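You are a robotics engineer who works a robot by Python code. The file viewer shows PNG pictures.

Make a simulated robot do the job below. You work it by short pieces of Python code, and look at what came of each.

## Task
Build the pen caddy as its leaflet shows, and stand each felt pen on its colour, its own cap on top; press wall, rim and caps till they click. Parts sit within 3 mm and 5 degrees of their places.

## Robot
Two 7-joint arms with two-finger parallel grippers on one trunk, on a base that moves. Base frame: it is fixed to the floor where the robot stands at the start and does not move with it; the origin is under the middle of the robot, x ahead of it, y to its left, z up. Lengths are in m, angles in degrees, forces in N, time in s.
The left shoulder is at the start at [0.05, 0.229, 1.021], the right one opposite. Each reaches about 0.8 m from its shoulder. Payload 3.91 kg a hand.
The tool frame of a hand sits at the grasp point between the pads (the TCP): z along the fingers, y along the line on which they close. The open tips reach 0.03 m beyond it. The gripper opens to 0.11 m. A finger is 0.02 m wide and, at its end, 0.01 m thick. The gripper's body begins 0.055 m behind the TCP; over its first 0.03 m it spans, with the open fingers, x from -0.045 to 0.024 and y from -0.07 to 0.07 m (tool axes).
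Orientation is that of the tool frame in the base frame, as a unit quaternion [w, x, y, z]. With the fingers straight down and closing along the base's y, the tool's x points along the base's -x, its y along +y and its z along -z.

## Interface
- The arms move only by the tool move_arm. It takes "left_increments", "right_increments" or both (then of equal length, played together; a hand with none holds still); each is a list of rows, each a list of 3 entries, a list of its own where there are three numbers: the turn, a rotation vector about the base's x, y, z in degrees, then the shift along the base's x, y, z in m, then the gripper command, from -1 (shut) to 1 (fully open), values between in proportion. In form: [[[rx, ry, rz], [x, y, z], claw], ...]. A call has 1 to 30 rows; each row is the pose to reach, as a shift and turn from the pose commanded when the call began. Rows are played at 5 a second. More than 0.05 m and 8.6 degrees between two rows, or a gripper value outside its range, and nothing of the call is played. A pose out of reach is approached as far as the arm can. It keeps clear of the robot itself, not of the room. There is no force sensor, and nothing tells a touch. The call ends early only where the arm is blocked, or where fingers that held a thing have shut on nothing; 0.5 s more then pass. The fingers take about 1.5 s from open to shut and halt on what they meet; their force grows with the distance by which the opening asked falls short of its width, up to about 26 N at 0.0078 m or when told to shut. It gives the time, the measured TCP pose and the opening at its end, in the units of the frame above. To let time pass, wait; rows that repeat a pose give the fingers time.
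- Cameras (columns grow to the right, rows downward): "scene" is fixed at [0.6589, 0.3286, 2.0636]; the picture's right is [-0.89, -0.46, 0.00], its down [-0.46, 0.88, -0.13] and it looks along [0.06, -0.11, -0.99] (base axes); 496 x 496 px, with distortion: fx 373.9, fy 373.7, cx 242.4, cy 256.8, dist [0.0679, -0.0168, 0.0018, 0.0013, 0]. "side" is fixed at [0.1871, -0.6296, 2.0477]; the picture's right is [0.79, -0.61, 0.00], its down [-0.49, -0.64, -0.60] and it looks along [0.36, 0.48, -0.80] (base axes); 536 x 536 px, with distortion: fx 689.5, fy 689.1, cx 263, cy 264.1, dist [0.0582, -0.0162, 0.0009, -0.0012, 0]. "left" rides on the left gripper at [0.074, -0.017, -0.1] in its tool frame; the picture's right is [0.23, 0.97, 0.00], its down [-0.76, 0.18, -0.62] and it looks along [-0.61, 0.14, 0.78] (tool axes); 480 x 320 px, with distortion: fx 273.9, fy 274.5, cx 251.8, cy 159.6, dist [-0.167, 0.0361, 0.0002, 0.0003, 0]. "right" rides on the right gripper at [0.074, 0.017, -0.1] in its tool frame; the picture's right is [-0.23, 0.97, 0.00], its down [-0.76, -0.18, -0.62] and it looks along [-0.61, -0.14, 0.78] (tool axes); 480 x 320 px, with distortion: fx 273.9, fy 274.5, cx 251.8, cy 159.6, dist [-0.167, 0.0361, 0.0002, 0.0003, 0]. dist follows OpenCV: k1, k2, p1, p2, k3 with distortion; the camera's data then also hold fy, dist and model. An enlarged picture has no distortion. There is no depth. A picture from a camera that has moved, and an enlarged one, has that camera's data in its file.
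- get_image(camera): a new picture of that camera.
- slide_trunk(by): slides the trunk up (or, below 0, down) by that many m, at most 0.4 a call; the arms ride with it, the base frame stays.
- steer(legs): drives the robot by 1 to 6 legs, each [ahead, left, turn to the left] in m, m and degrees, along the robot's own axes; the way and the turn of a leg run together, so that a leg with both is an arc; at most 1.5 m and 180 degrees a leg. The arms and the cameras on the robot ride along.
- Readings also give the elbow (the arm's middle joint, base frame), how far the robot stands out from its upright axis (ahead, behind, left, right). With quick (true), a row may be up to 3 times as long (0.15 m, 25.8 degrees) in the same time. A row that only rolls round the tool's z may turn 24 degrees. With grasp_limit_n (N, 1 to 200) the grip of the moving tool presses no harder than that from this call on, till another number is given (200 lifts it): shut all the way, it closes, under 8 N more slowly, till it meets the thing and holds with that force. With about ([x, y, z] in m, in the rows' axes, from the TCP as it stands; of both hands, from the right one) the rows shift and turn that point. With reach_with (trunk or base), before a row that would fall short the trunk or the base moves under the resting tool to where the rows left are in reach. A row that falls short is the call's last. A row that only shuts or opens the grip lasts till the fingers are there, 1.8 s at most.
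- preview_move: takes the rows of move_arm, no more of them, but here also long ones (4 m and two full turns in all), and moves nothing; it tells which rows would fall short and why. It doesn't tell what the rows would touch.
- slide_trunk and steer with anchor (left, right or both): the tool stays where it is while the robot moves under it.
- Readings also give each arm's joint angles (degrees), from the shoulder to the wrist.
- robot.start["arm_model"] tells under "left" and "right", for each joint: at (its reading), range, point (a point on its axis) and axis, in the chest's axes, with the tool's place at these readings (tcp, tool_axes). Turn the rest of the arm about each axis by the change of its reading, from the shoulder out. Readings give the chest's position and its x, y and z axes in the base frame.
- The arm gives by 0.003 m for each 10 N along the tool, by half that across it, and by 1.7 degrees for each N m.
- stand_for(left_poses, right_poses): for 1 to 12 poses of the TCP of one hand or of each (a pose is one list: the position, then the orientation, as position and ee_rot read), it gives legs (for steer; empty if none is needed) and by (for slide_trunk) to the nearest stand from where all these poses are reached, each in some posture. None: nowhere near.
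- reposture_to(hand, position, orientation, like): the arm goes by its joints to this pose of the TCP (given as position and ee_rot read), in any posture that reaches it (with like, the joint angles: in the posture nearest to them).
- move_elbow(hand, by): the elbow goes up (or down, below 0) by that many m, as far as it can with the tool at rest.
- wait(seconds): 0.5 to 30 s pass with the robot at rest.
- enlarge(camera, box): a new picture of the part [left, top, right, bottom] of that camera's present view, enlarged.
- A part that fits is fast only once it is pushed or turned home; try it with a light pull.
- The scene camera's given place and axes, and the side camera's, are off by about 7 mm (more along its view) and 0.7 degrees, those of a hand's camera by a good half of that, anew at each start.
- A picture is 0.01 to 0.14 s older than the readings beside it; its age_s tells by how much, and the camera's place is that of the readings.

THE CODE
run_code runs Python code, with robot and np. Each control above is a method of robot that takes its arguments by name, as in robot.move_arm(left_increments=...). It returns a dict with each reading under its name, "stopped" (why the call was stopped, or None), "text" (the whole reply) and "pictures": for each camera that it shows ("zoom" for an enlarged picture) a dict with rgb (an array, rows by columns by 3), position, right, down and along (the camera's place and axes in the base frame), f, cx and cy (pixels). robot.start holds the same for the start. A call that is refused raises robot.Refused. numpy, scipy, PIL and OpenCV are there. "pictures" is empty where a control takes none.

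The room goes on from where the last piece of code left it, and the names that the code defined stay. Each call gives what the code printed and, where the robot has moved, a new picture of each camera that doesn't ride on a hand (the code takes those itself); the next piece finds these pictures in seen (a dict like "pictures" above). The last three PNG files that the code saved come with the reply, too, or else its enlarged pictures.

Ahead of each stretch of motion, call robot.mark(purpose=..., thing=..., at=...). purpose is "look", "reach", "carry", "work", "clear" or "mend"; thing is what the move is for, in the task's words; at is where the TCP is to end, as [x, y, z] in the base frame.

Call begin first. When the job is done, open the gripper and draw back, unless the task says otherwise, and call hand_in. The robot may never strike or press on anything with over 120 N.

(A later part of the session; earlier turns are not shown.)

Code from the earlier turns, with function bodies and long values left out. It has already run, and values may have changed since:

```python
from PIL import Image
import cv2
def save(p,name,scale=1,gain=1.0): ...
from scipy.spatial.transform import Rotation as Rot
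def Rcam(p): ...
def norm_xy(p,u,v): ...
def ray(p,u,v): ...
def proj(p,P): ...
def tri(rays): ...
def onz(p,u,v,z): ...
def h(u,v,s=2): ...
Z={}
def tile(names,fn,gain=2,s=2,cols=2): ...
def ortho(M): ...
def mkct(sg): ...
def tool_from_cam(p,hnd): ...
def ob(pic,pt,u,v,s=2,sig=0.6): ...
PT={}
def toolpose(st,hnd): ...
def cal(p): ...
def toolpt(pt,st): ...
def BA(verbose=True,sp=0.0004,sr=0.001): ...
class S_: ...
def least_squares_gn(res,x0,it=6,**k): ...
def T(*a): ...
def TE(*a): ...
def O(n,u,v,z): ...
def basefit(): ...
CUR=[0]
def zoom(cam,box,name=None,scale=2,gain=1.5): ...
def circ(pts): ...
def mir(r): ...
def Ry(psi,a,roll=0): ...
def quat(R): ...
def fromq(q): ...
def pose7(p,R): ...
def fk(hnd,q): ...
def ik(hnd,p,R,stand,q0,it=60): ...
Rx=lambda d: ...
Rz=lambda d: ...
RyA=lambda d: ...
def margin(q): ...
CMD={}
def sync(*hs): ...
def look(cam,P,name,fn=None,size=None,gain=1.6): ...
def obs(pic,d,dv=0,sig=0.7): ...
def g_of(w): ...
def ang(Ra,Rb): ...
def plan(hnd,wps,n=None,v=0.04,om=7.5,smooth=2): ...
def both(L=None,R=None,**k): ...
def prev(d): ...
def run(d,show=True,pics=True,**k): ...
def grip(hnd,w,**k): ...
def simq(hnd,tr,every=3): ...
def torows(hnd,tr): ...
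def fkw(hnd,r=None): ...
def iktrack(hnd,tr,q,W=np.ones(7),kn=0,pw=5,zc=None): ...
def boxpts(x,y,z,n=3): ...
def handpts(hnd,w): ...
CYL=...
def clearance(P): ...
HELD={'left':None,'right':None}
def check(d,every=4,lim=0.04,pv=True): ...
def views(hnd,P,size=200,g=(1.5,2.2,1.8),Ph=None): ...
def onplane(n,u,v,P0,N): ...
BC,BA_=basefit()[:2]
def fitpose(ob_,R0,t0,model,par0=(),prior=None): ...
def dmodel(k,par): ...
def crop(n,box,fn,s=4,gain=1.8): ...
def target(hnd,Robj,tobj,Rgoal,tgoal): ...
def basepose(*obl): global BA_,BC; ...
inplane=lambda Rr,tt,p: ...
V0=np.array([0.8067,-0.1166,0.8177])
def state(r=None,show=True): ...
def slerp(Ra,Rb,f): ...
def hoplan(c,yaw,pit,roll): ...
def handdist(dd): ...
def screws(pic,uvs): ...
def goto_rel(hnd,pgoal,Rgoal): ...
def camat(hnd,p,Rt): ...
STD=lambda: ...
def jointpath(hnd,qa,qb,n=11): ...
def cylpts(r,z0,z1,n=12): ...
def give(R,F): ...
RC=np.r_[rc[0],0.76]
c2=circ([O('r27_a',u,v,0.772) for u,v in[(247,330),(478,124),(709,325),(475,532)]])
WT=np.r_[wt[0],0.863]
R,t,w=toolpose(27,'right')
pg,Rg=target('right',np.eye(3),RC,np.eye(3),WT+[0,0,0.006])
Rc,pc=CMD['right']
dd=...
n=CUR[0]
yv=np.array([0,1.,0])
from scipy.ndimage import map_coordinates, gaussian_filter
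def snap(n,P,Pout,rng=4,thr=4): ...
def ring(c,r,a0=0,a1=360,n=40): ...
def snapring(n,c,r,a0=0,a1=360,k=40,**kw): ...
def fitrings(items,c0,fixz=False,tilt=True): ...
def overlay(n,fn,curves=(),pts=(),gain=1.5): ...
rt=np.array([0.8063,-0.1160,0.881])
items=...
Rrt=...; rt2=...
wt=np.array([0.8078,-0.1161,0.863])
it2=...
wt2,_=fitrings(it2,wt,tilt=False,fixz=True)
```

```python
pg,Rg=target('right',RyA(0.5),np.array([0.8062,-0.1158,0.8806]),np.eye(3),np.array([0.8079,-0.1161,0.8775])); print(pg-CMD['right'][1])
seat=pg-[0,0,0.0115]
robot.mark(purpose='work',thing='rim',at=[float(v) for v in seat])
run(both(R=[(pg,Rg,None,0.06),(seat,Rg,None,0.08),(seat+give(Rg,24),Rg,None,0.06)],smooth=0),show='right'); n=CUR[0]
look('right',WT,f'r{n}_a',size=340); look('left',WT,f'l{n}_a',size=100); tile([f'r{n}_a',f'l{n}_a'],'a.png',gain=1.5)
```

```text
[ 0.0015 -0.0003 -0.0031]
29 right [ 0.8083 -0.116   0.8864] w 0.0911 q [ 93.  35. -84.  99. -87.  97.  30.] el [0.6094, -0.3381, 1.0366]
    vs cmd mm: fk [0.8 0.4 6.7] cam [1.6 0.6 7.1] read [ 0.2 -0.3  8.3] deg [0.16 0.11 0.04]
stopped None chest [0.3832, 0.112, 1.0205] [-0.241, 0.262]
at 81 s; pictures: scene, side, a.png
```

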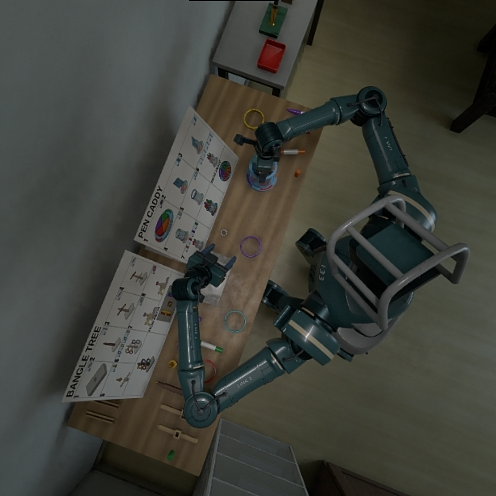

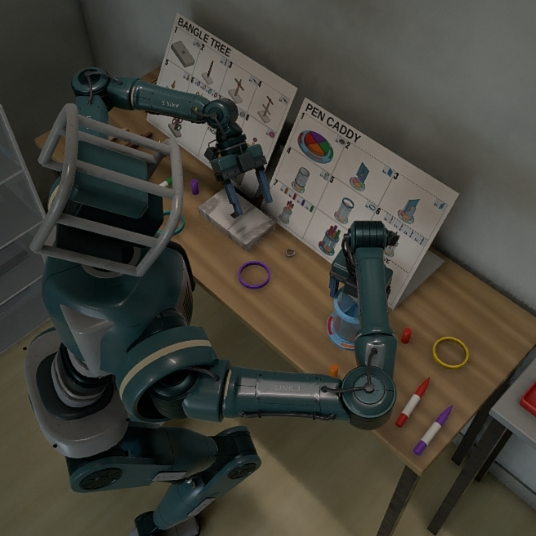

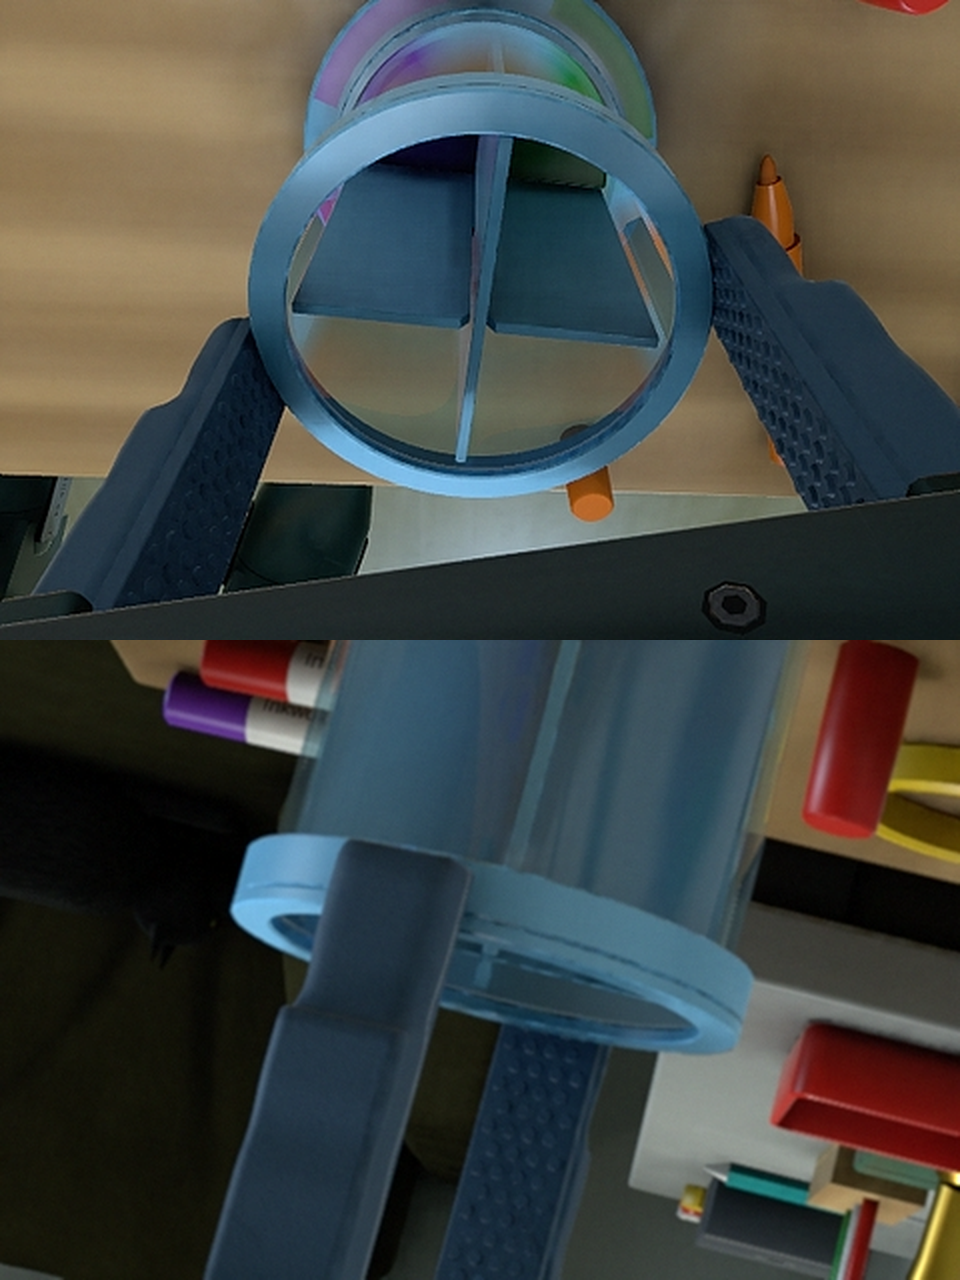

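```python
look('left',BC+[0,0,0.05],'l29_b',size=150)
run(both(R=[(seat,Rg,None,0.1),(seat+[0,0,0.0035],Rg,None,0.1)],smooth=0),show='right'); n=CUR[0]
look('left',BC+[0,0,0.05],f'l{n}_b',size=150); tile(['l29_b',f'l{n}_b'],'a.png',gain=1.5)
```

```text
30 right [ 0.8081 -0.1166  0.8893] w 0.0911 q [ 93.  36. -84.  99. -86.  97.  30.] el [0.6075, -0.34, 1.0403]
    vs cmd mm: fk [ 0.2 -0.3 -0.1] cam [ 2.4 -0.5 -2.1] read [ 0.4 -0.3 -1.1] deg [0.1  0.1  0.04]
stopped None chest [0.3834, 0.1108, 1.0208] [-0.241, 0.262]
at 83 s; pictures: scene, side, a.png
```

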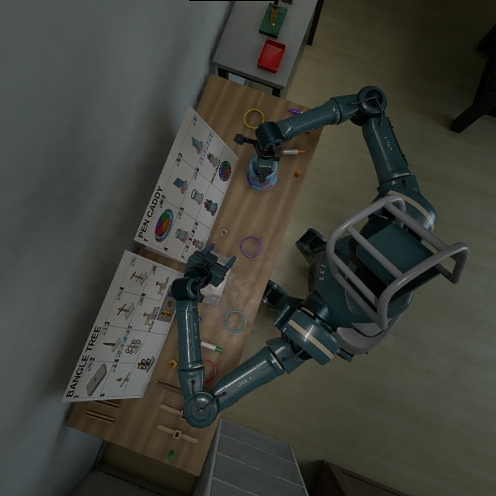

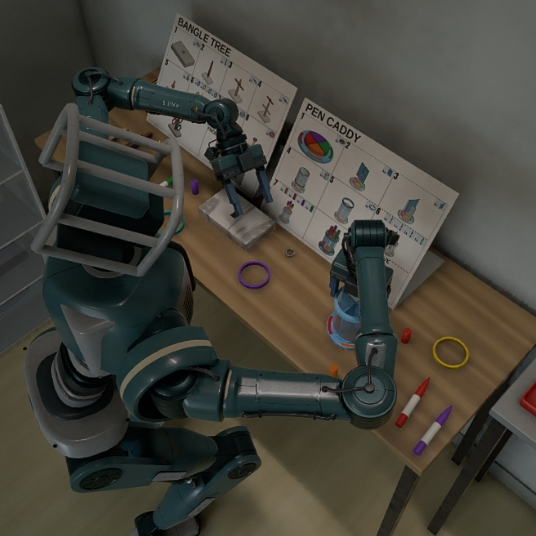

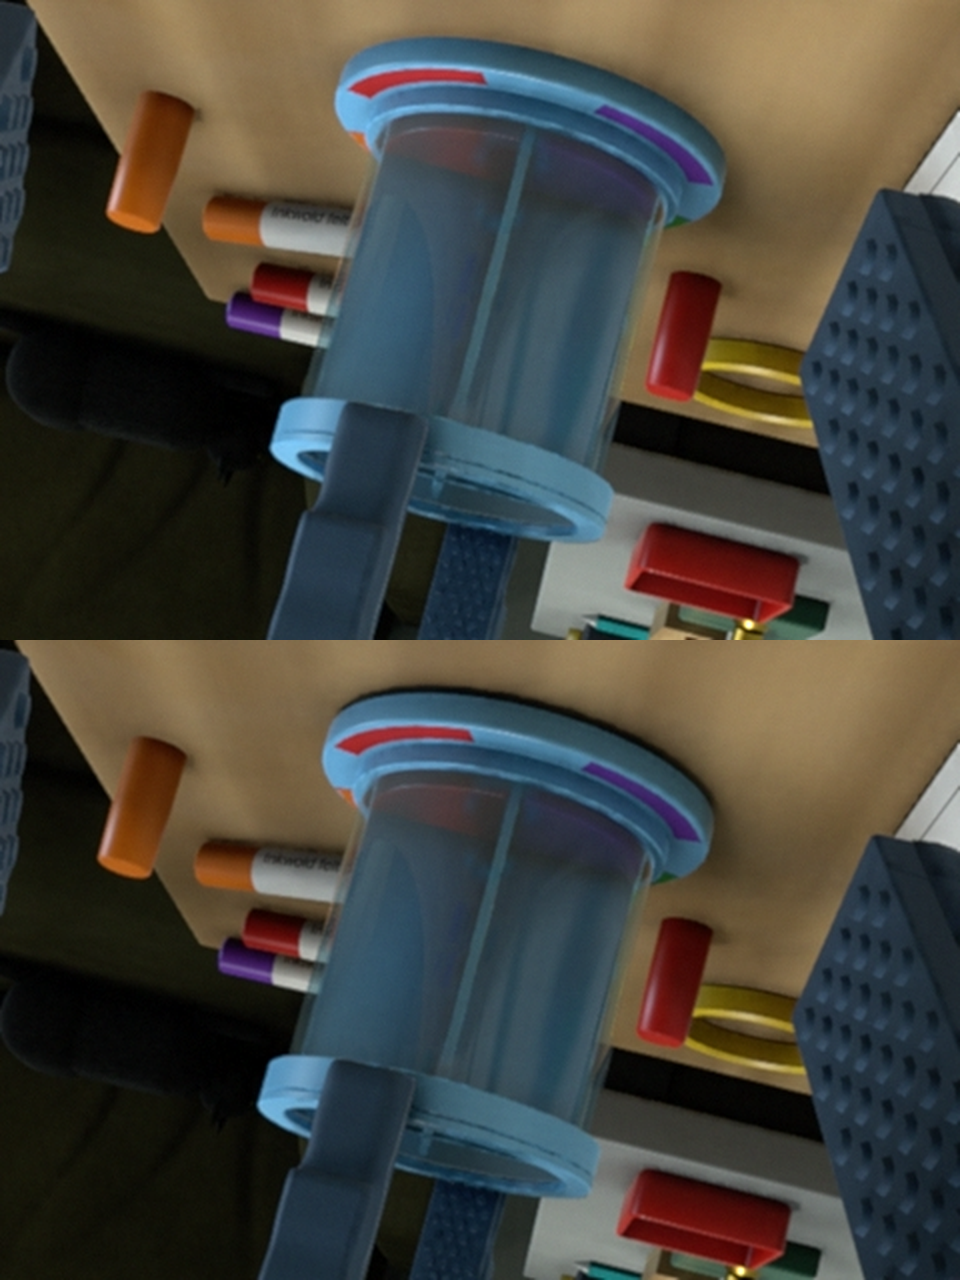

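```python
run(both(R=[(seat-[0,0,0.0003],Rg,None,0.1)],smooth=0),pics=False)
robot.mark(purpose='clear',thing='rim',at=[0.815,-0.38,0.88])
grip('right',0.105,show='right'); HELD['right']=None; CYL['caddy']=(0.808,-0.116,0.046,0.866)
n=CUR[0]
look('scene',[0.715,0.49,0.768],f'sc{n}_g','a.png',gain=1.6)
look('scene',[0.78,-0.32,0.768],f'sc{n}_p','b.png',gain=1.8)
Z['leafA']=zoom('side',[350,250,400,300],'c.png')
```

```text
31 right [ 0.8073 -0.1169  0.8863] w 0.1052 q [ 93.  36. -84. 100. -87.  97.  30.] el [0.6093, -0.3394, 1.0368]
    vs cmd mm: fk [-0.3 -0.6  0.4] cam [ 0.2 -0.8 -0.9] read [ 0.3 -0.6  0.2] deg [-0.11 -0.25 -0.05]
stopped None chest [0.3833, 0.1109, 1.0209] [-0.241, 0.262]
at 84 s; pictures: scene, side, a.png, b.png, c.png
```

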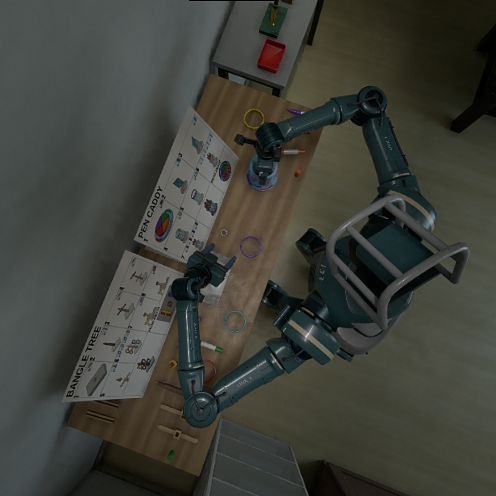

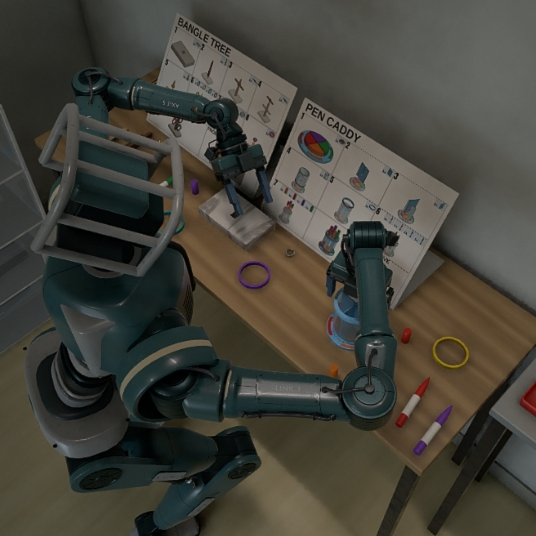

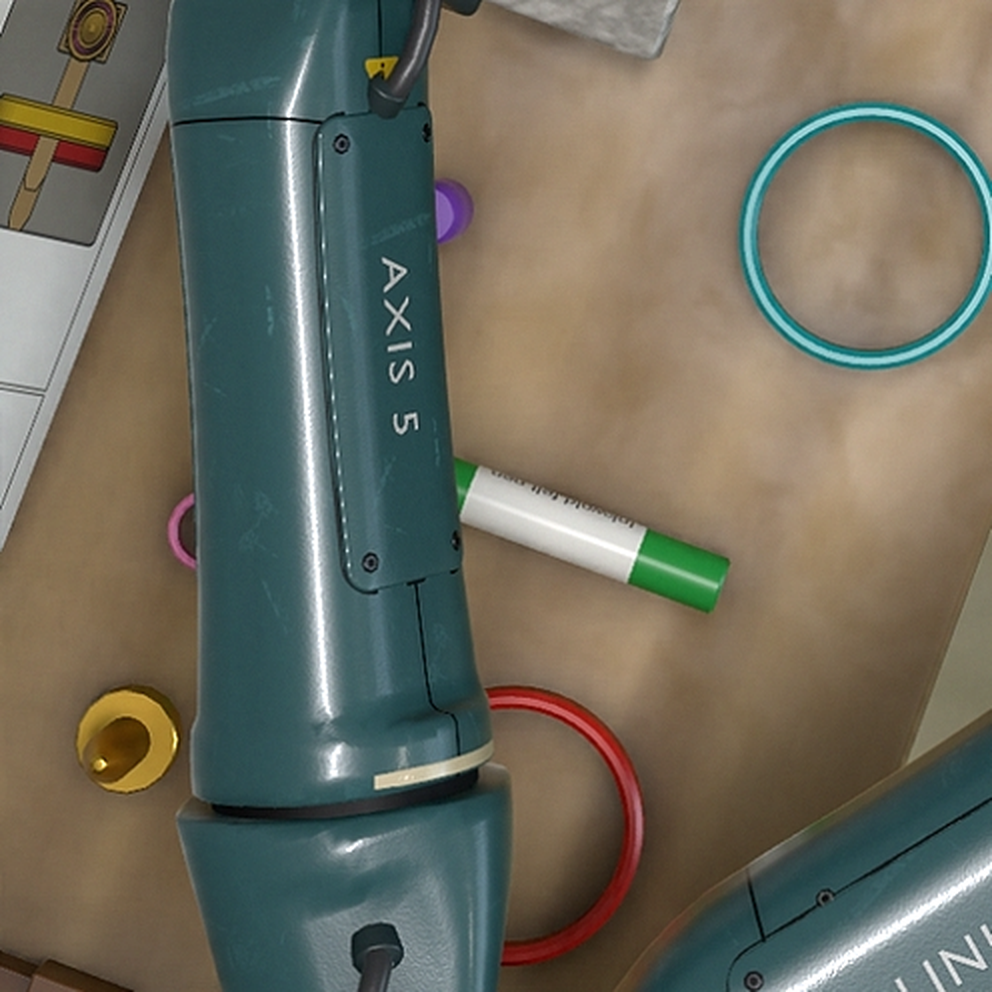

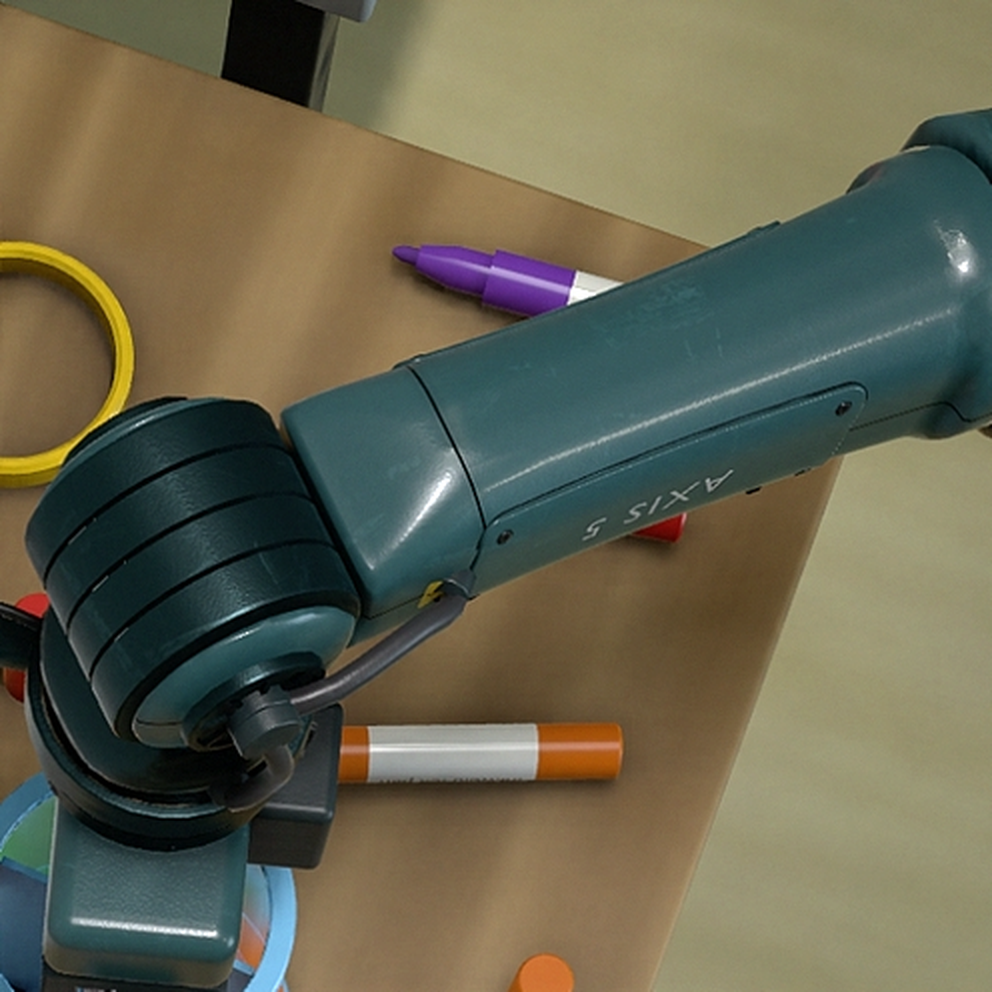

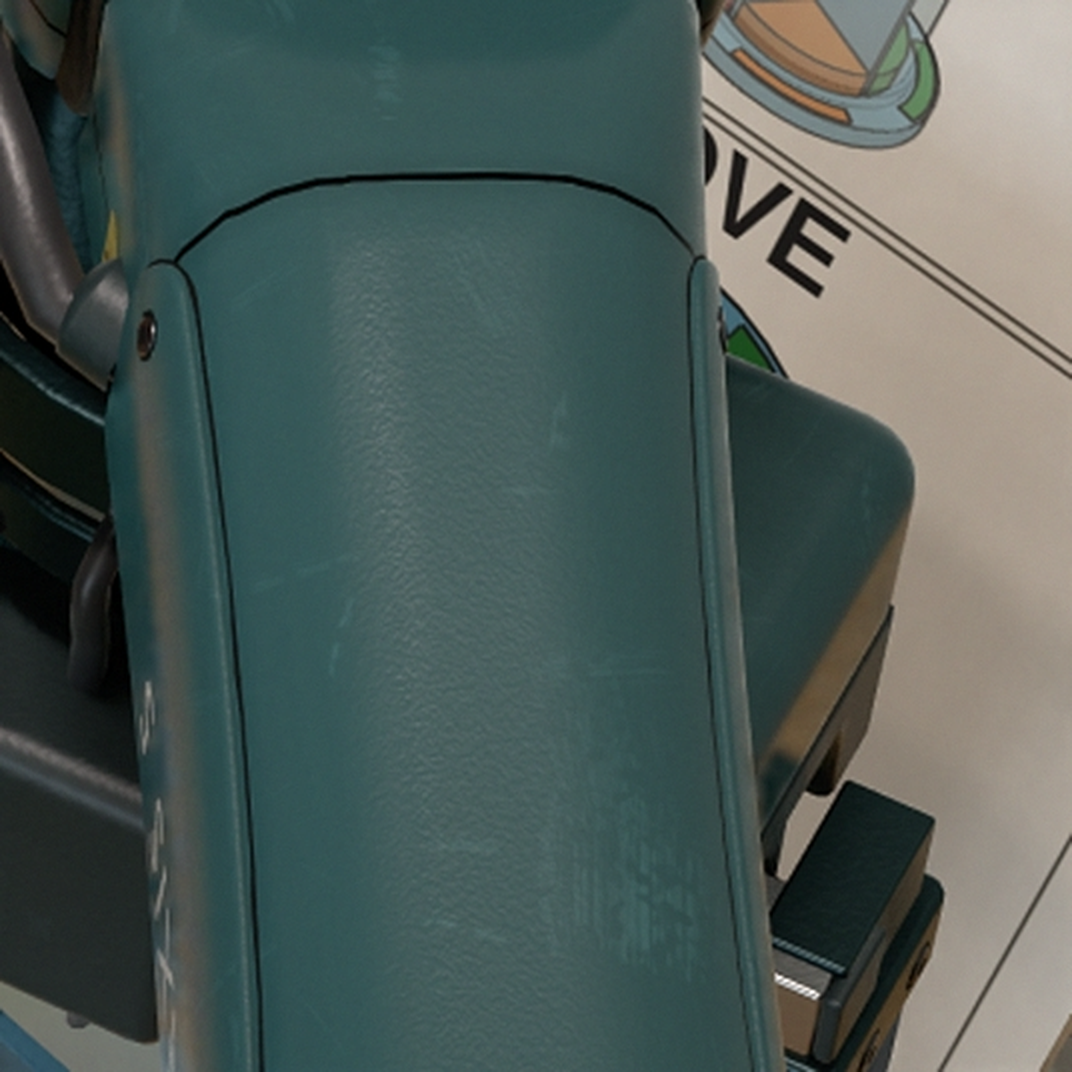

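```python
ZP=0.7685
PEN={'green':(O('sc31_g',720,585,ZP),PT['gr_tip']),'orange':(O('sc31_p',621,752,ZP),PT['or_tip']),'red':(O('si_pens',561,750,ZP),PT['red_tip']),'purple':(O('si_pens',687,945,ZP),PT['pur_tip'])}
for k,(a,b) in PEN.items(): print(k,a,b,np.linalg.norm(b-a),np.degrees(np.arctan2(*(b-a)[[1,0]])))
print('orange end by side',O('si_pens',333,584,ZP),'shoulder',np.linalg.norm(O('sc_base',586,294,ZP)-O('sc_base',927,290,ZP)))
BC[:2]=[0.8075,-0.1166]
SG={'green':(1,-1),'purple':(1,1),'red':(-1,1),'orange':(-1,-1)}
def spot(c): return np.array([BC[0],BC[1],0.778])+Rz(BA_)@[SG[c][0]*0.0172,SG[c][1]*0.0172,0]
GL=0.1005
def pickpose(c):
    a,b=PEN[c]; u=(b-a)*[1,1,0]; u/=np.linalg.norm(u); p=a+GL*u; p[2]=0.7915; return p,Ry(np.degrees(np.arctan2(u[1],u[0])),0)
def placepose(c,psi):
    R=Ry(psi,90); return spot(c)+[0,0,GL]-0.023*R[:,2],R
save_=dict(CMD)
for hnd,c,psi,q0 in[('left','green',-87,[140,115,-110,125,-75,100,0]),('left','green',-70,[140,115,-110,125,-75,100,0]),('right','purple',12,[88,58,-90,79,-90,85,0]),('right','red',45,[88,55,-90,85,-90,85,0])]:
    p,R=pickpose(c); q=ik(hnd,p,R,STD(),q0,14); CMD[hnd]=(R,p); pp,RP=placepose(c,psi)
    tr=plan(hnd,[(p+[0,0,0.08],R,None),((p+pp)/2+[0.01,0,0.125],slerp(R,RP,0.55),None),(pp+[0,0,0.11],RP,None),(pp,RP,None)])
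    print(hnd,c,psi,np.round(q[0]))
    for i,(qq,e,pts) in enumerate(iktrack(hnd,tr,q[0],kn=0.05)):
        if i%3==0 or i==len(tr)-1: print('  ',tr[i][0],np.round(qq),round(e,3),np.round(pts[3],3))
CMD.update(save_)
```

```text
green [0.6487 0.482  0.7685] [0.7766 0.4995 0.7678] 0.12911389754591085 7.802143829572794
orange [ 0.7118 -0.2645  0.7685] [ 0.8269 -0.2026  0.7678] 0.13072068480678173 28.262038134424646
red [ 0.7283 -0.3399  0.7685] [ 0.8526 -0.3037  0.7678] 0.12946831160681485 16.20875256319031
purple [ 0.7159 -0.4008  0.7685] [ 0.8431 -0.3747  0.7678] 0.1299190250508975 11.56805704200933
orange end by side [ 0.7126 -0.2647  0.7685] shoulder 0.10059633862269773
left green -87 [ 117.  107. -120.  124.  -99.   91.   39.]
   [0.7484 0.4947 0.8174] [ 118.  107. -115.  125.  -96.   95.   39.] 0.0 [0.482 0.633 0.98 ]
   [0.7559 0.4473 0.8843] [ 120.  104. -105.  129.  -85.   97.   41.] 0.0 [0.499 0.633 0.99 ]
   [0.7713 0.3504 0.914 ] [ 121.   98. -103.  137.  -82.   79.   41.] 0.0 [0.526 0.631 1.006]
   [0.7868 0.2523 0.9425] [ 118.   88. -103.  140.  -85.   56.   41.] 0.0 [0.573 0.621 1.033]
   [0.8005 0.1471 0.964 ] [ 111.   72. -103.  138. -102.   33.   48.] 0.0 [0.647 0.583 1.059]
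   [0.8113 0.0317 0.9752] [  95.   51.  -94.  128. -134.   20.   62.] 0.0 [0.731 0.506 1.038]
   [ 0.8214 -0.0776  0.979 ] [  82.   32.  -87.  109. -147.    7.   54.] 0.0 [0.775 0.411 0.986]
   [ 0.8244 -0.1099  0.9052] [  70.   25.  -86.   98. -150.   -3.   41.] 0.0 [0.769 0.377 0.924]
   [ 0.8244 -0.1099  0.8785] [  67.   24.  -87.   96. -150.   -5.   38.] 0.0 [0.764 0.375 0.908]
left green -70 [ 117.  107. -120.  124.  -99.   91.   39.]
   [0.7484 0.4945 0.8178] [ 118.  107. -115.  125.  -96.   95.   39.] 0.0 [0.482 0.633 0.98 ]
   [0.7562 0.4414 0.886 ] [ 120.  103. -105.  131.  -86.   96.   43.] 0.0 [0.5   0.633 0.99 ]
   [0.772  0.3346 0.9185] [ 121.   96. -103.  141.  -87.   77.   49.] 0.0 [0.536 0.63  1.012]
   [0.7878 0.2263 0.9495] [ 118.   82. -102.  144. -100.   56.   59.] 0.007 [0.6   0.61  1.048]
   [0.7995 0.1121 0.9675] [ 107.   61. -100.  142. -133.   44.   80.] 0.0 [0.69  0.548 1.068]
   [ 0.8091 -0.0052  0.9785] [  92.   41.  -93.  130. -163.   41.   87.] 0.0 [0.761 0.455 1.029]
   [ 0.8168 -0.1001  0.9648] [  64.   23.  -72.  113. -164.   32.   59.] 0.045 [0.763 0.371 0.903]
   [ 0.8177 -0.1112  0.8785] [  40.   16.  -61.  105. -164.   21.   28.] 0.009 [0.691 0.35  0.796]
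right purple 12 [ 86.  56. -92.  77. -91.  85.  -3.]
   [ 0.8143 -0.38    0.8178] [ 89.  57. -91.  77. -90.  88.  -3.] 0.0 [ 0.514 -0.405  1.018]
   [ 0.8151 -0.3495  0.8901] [ 95.  62. -87.  89. -89.  87.   4.] 0.0 [ 0.487 -0.416  1.036]
   [ 0.8166 -0.2881  0.9306] [ 94.  70. -82. 109. -94.  69.  17.] 0.0 [ 0.445 -0.428  1.033]
   [ 0.815  -0.2218  0.9629] [  91.   74.  -81.  126. -114.   51.   38.] 0.0 [ 0.424 -0.431  1.027]
   [ 0.8065 -0.147   0.9788] [  79.   70.  -78.  139. -160.   48.   73.] 0.0 [ 0.447 -0.427  1.001]
   [ 0.8014 -0.1044  0.9369] [  39.   57.  -56.  144. -164.   54.   73.] 0.18 [ 0.456 -0.397  0.894]
   [ 0.8012 -0.1033  0.8785] [   0.   29.  -22.  136. -164.   37.   28.] 0.121 [ 0.377 -0.284  0.756]
right red 45 [ 87.  52. -92.  84. -92.  85.   3.]
   [ 0.8248 -0.3115  0.8171] [ 89.  52. -91.  84. -90.  88.   3.] 0.0 [ 0.535 -0.394  1.018]
   [ 0.8216 -0.2921  0.8879] [ 94.  57. -86.  92. -86.  87.   4.] 0.0 [ 0.511 -0.406  1.037]
   [ 0.8151 -0.2518  0.9259] [ 92.  67. -80. 105. -82.  71.   3.] 0.0 [ 0.464 -0.423  1.031]
   [ 0.8063 -0.2093  0.9589] [ 87.  74. -76. 116. -78.  49.  -2.] 0.0 [ 0.424 -0.431  1.022]
   [ 0.7892 -0.1603  0.9757] [ 79.  79. -76. 126. -74.  23. -12.] 0.0 [ 0.396 -0.433  1.012]
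   [ 0.7747 -0.1209  0.963 ] [ 45.  76. -52. 130. -43.   6. -58.] 0.0 [ 0.394 -0.428  0.965]
   [ 0.7731 -0.1166  0.8785] [ 13.  63. -31. 125. -41.  13. -80.] 0.0 [ 0.377 -0.398  0.877]
at 84 s; pictures: none, as the robot has not moved
```

```python
pG,RG=pickpose('green'); pP,RP=pickpose('purple'); RL,pL=CMD['left']; RR,pR=CMD['right']
dd=both(L=[([0.775,0.36,0.92],slerp(RL,RG,0.6),0.05),(pG+[0,-0.01,0.085],RG,0.032),(pG+[0,0,0.035],RG,0.03,0.6)],
        R=[(pR+[0,0,0.05],RR,0.105,0.4),(pR+[0,-0.09,0.065],RR,0.08),(pP+[0,0.02,0.10],RP,0.035),(pP+[0,0,0.035],RP,0.03,0.6)],smooth=1)
check(dd)
robot.mark(purpose='reach',thing='green pen',at=[float(v) for v in pG])
run(dd); n=CUR[0]
look('left',pG+[-0.03,0,-0.023],f'l{n}_a',size=300); look('right',pP+[-0.03,0,-0.023],f'r{n}_a',size=300); tile([f'l{n}_a',f'r{n}_a'],'a.png',gain=1.4)
look('scene',V0,f'sc{n}_a','b.png',gain=2.0); look('side',V0,f'si{n}_a','c.png',gain=1.8);
```

```text
left {('hand', 'purcap'): (0.035, 15), ('hand', 'table'): (0.0365, 15)}
   0 [0.7888 0.2315 0.9108] [101.  76. -97. 120. -53.  64. 133.] 0.0 el [0.633 0.594 1.038]
   4 [0.7812 0.3024 0.9159] [104.  79. -94. 117. -56.  84. 109.] 0.0 el [0.615 0.603 1.039]
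   8 [0.7704 0.3814 0.9123] [107.  86. -93. 119. -66.  99.  82.] 0.0 el [0.582 0.618 1.033]
   12 [0.7505 0.4759 0.8759] [106. 102. -94. 125. -85. 101.  46.] 0.0 el [0.503 0.634 1.009]
   15 [0.7482 0.4956 0.8265] [ 102.  105. -101.  125.  -92.   92.   39.] 0.0 el [0.482 0.635 1.005]
right {('hand', 'caddy'): (0.0063, 0), ('hand', 'table'): (0.0365, 15)}
   0 [ 0.8074 -0.1163  0.8945] [ 94.  35. -84.  99. -86.  98.  30.] 0.0 el [ 0.607 -0.338  1.041]
   4 [ 0.8074 -0.1418  0.9395] [ 98.  38. -81.  96. -82. 103.  26.] 0.0 el [ 0.597 -0.346  1.06 ]
   8 [ 0.8101 -0.2663  0.928 ] [ 97.  50. -82.  90. -86. 103.  11.] 0.0 el [ 0.543 -0.388  1.049]
   12 [ 0.8143 -0.3656  0.8737] [ 91.  56. -84.  79. -90.  97.  -1.] 0.0 el [ 0.518 -0.403  1.028]
   15 [ 0.8143 -0.3806  0.8265] [ 87.  57. -86.  77. -92.  91.  -3.] 0.0 el [ 0.515 -0.405  1.012]
16 rows; every row is in reach
32 left [0.7472 0.4959 0.8264] w 0.0301 q [ 103.  106. -101.  125.  -92.   92.   39.] el [0.4829, 0.6339, 1.0036]
    vs cmd mm: fk [-1.1 -0.3 -0.1] cam [-1.4  2.3 -0.7] read [-0.3  0.   0.5] deg [-0.14 -0.09  0.24]
32 right [ 0.8146 -0.3805  0.8254] w 0.0294 q [ 87.  57. -87.  77. -92.  90.  -3.] el [0.517, -0.4065, 1.0098]
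    vs cmd mm: fk [-0.4  0.1 -1. ] cam [ 1.1 -0.5 -1.2] read [ 1.6  0.8 -1.2] deg [-0.1  -0.02 -0.04]
stopped None chest [0.3832, 0.1109, 1.021] [-0.241, 0.262]
at 88 s; pictures: scene, side, a.png, b.png, c.png
```

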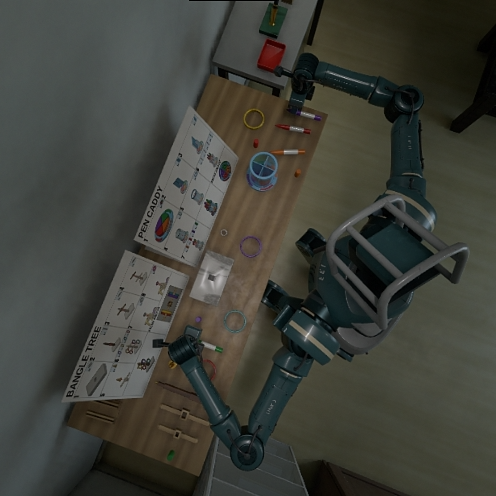

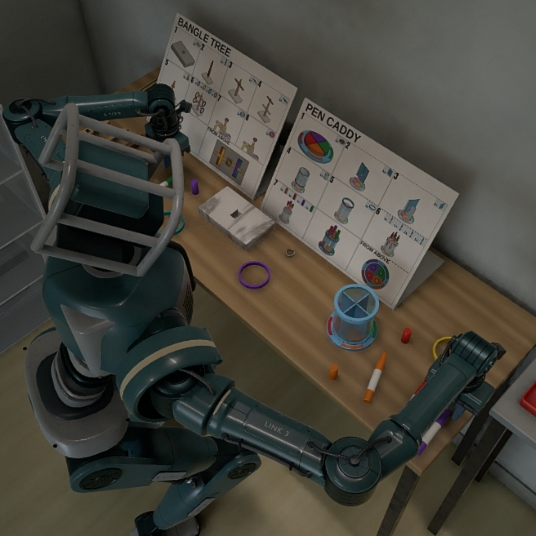

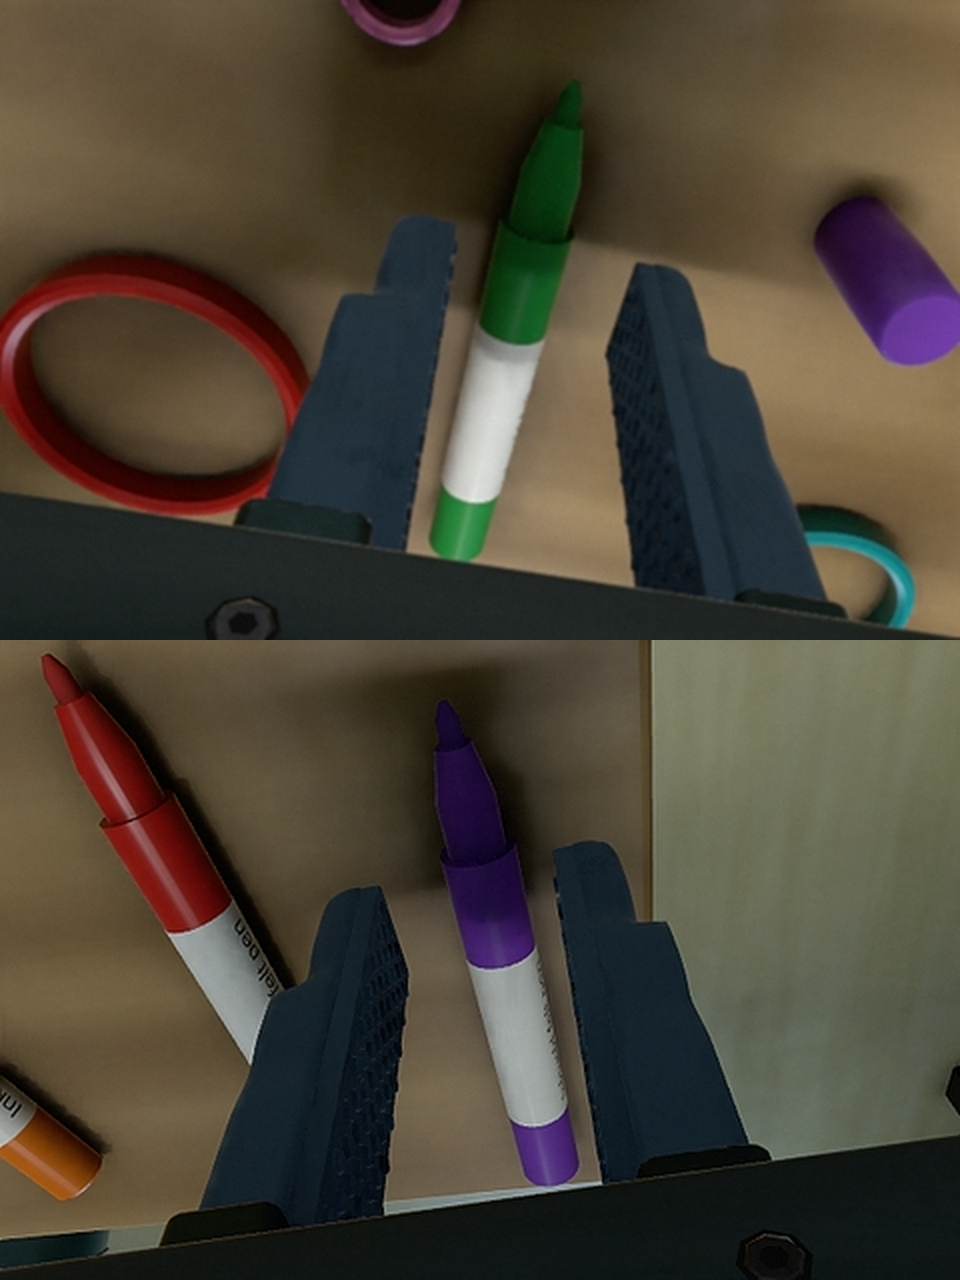

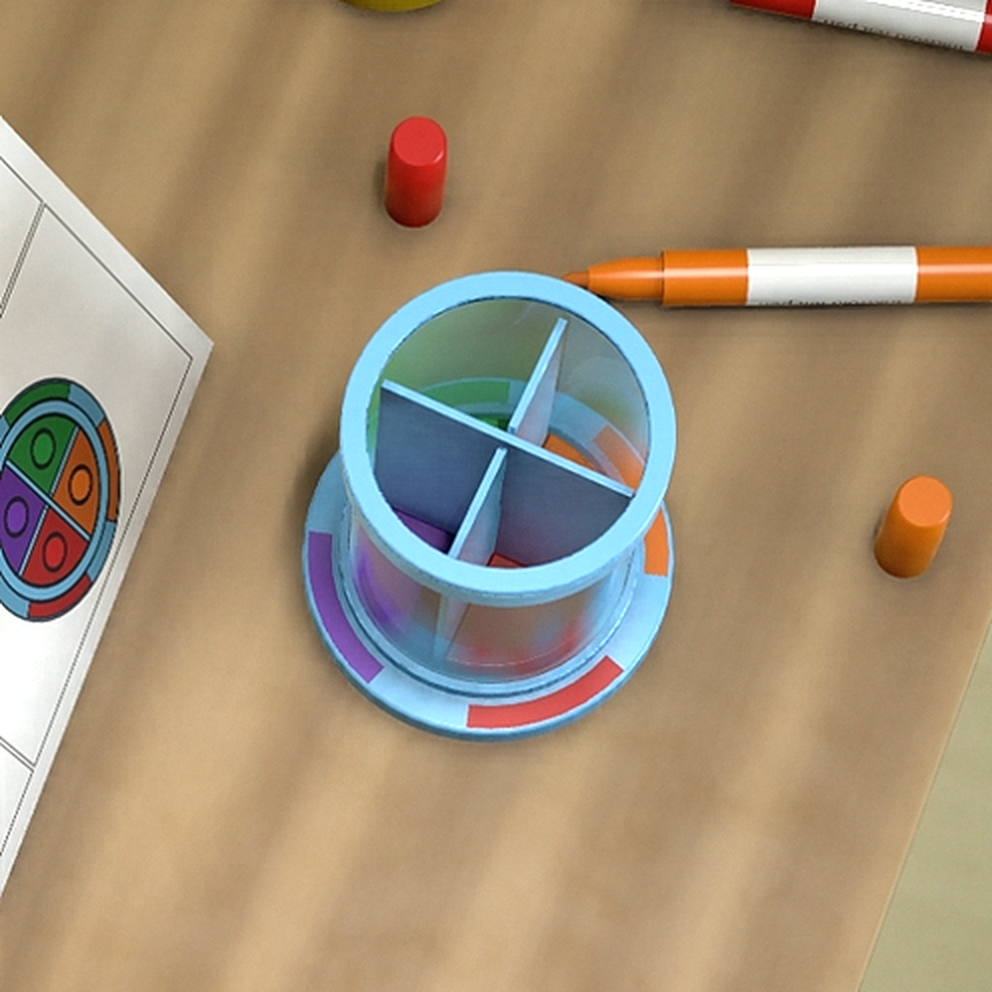

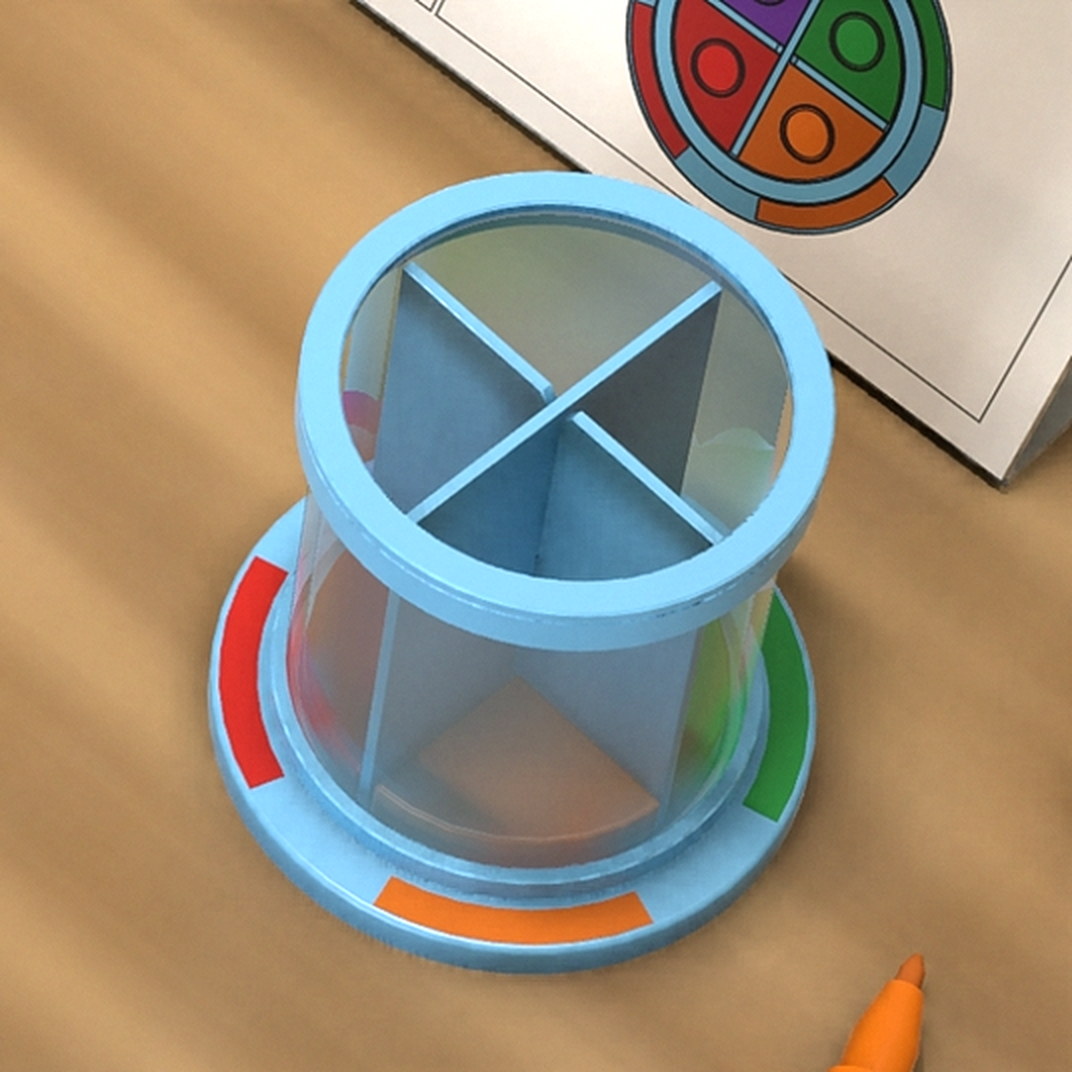

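```python
basepose(('sc32_a',{'p_o2':(308,531),'p_i2':(331,534),'p_o1':(369,684),'p_i1':(383,666),'r_o2':(467,727),'r_i2':(470,706),'r_o1':(624,671),'r_i1':(608,656),'o_o2':(668,576)}),('si32_a',{'r_o1':(251,788),'r_o2':(257,556),'o_o1':(653,922),'o_o2':(375,904),'g_o2':(777,822),'g_i2':(743,804)}))
rt=np.array([BC[0],BC[1],0.866])
items=[('si32_a',0,0.0462,snapring('si32_a',rt,0.0462,-40,120)),('si32_a',0,0.0386,snapring('si32_a',rt,0.0386,140,300)),('sc32_a',0,0.0462,snapring('sc32_a',rt,0.0462,-150,10,rng=3)),('sc32_a',0,0.0386,snapring('sc32_a',rt,0.0386,30,190,rng=3))]
rt2,Rrt=fitrings(items,rt); print('rim',rt2,np.degrees(Rot.from_matrix(Rrt).as_rotvec()))
def penmeas(n,sh,rear,tip,dv=0):
    f=lambda uv:O(n,uv[0],uv[1]-dv,ZP)
    s=(f(sh[0])+f(sh[1]))/2; r=(f(rear[0])+f(rear[1]))/2; tp=f(tip); u=(tp-r)/np.linalg.norm(tp-r)
    print('dia',np.linalg.norm(f(sh[0])-f(sh[1])).round(4),np.linalg.norm(f(rear[0])-f(rear[1])).round(4),'shoulder',s,'label end',((r-s)@u).round(4),'tip',((tp-s)@u).round(4),'yaw',np.degrees(np.arctan2(u[1],u[0])).round(2),np.degrees(np.arctan2(*(s-r)[[1,0]])).round(2))
    return s-0.1005*u,tp
PEN['green']=penmeas('l32_a',[(499,221),(574,236)],[(439,487),(500,497)],(577,81))
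PEN['purple']=penmeas('r32_a',[(440,858),(515,844)],[(510,1119),(569,1108)],(443,701),640)
print(PEN)
```

```text
base [ 0.8075 -0.117   0.7678] 2.97 max res 0.8
n 158 median res mm 0.14 0.07
rim [ 0.8075 -0.1168  0.8651] [-0.0422 -0.4372  0.    ]
dia 0.0161 0.0167 shoulder [0.7461 0.495  0.7685] label end -0.0787 tip 0.0306 yaw 7.51 7.77
dia 0.0159 0.0161 shoulder [ 0.8141 -0.3807  0.7685] label end -0.0777 tip 0.0306 yaw 11.38 11.49
{'green': (array([0.6465, 0.4819, 0.7685]), array([0.7766, 0.4987, 0.7685])), 'orange': (array([ 0.7118, -0.2645,  0.7685]), array([ 0.8269, -0.2026,  0.7678])), 'red': (array([ 0.7283, -0.3399,  0.7685]), array([ 0.8526, -0.3037,  0.7678])), 'purple': (array([ 0.7156, -0.4005,  0.7685]), array([ 0.8442, -0.3748,  0.7685]))}
at 88 s; pictures: none, as the robot has not moved
```

```python
ZP=0.768
pG,RG=pickpose('green'); pg,Rg=goto_rel('left',pG,RG); print(pg-CMD['left'][1])
run(both(L=[(pg,Rg,0.026,0.35)]),pics=False)
grip('left',0,show='left'); n=CUR[0]
look('left',pG+[-0.03,0,-0.023],f'l{n}_a',size=300); tile([f'l{n}',f'l{n}_a'],'a.png',gain=1.5)
def penheld(): return cylpts(0.008,-GL,0.03,8)[:,[2,0,1]]+[0,0,0.0235]
HELD['left']=penheld()
def pencarry(hnd,c,psi,mid=(0.01,0,0.13),f=0.55):
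    R,p=CMD[hnd]; pp,RP=placepose(c,psi); pp,RP=goto_rel(hnd,pp,RP)
    w=[(p+[0,0,0.07],R,None,0.8),((p+pp)/2+mid,slerp(R,RP,f),None),(pp+[0,0,0.118]-0.05*RP[:,2]*(hnd=='left')+np.array([0,-0.04,0])*(hnd=='right'),RP,None),(pp+[0,0,0.112],RP,None,0.7),(pp+[0,0,0.095],RP,None,0.4)]
    return (both(L=w,smooth=1) if hnd=='left' else both(R=w,smooth=1)),pp,RP
dd,pp,RP_=pencarry('left','green',-98)
d2={'left':dd['left']+[(pp+[0,0,z],RP_,-1.0) for z in(0.07,0.045,0.02,0)]}
check(d2,every=3)
```

```text
[-0.001  -0.0011 -0.0349]
33 left [0.7461 0.4934 0.7916] w 0.0147 q [  99.  105. -106.  125.  -96.   86.   39.] el [0.4832, 0.6382, 1.0063]
    vs cmd mm: fk [-1.3 -1.2  0.3] cam [-1.9 -0.8 -0.6] read [ 0.5 -1.  -0.3] deg [ 0.12  0.05 -0.05]
stopped None chest [0.3833, 0.1109, 1.021] [-0.241, 0.262]
left {('hand', 'table'): (0.0209, 0), ('hand', 'purcap'): (0.0374, 0), ('held', 'table'): (0.018, 27), ('held', 'caddy'): (-0.0289, 27), ('hand', 'caddy'): (0.0015, 27), ('hand', 'leaf0'): (0.0216, 27)}
   0 [0.7472 0.4945 0.811 ] [ 100.  105. -103.  125.  -94.   89.   39.] 0.0 el [0.482 0.635 1.006]
   3 [0.7537 0.4561 0.8747] [107. 104. -95. 128. -85.  94.  39.] 0.0 el [0.492 0.635 1.004]
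   6 [0.7694 0.3636 0.9065] [110.  99. -95. 134. -79.  79.  36.] 0.0 el [0.518 0.633 1.01 ]
   9 [0.7852 0.271  0.9382] [111.  90. -96. 137. -77.  60.  32.] 0.0 el [0.562 0.624 1.026]
   12 [0.8006 0.178  0.9659] [108.  77. -98. 134. -78.  38.  24.] 0.0 el [0.623 0.599 1.046]
   15 [0.8151 0.0835 0.9786] [ 98.  61. -95. 126. -74.  18.   6.] 0.0 el [0.694 0.548 1.043]
   18 [ 0.8295 -0.0111  0.9904] [ 74.  41. -73. 109. -57.  21. -35.] 0.0 el [0.75  0.462 0.96 ]
   21 [ 0.8319 -0.0947  0.99  ] [ 67.  23. -65.  94. -54.  28. -54.] 0.0 el [0.767 0.369 0.914]
   24 [ 0.8298 -0.1094  0.9485] [ 61.  20. -65.  91. -55.  28. -60.] 0.0 el [0.757 0.355 0.886]
   27 [ 0.8298 -0.1094  0.8785] [ 51.  17. -62.  86. -54.  31. -72.] 0.0 el [0.731 0.349 0.841]
28 rows; every row is in reach
at 90 s; pictures: scene, side, a.png
```

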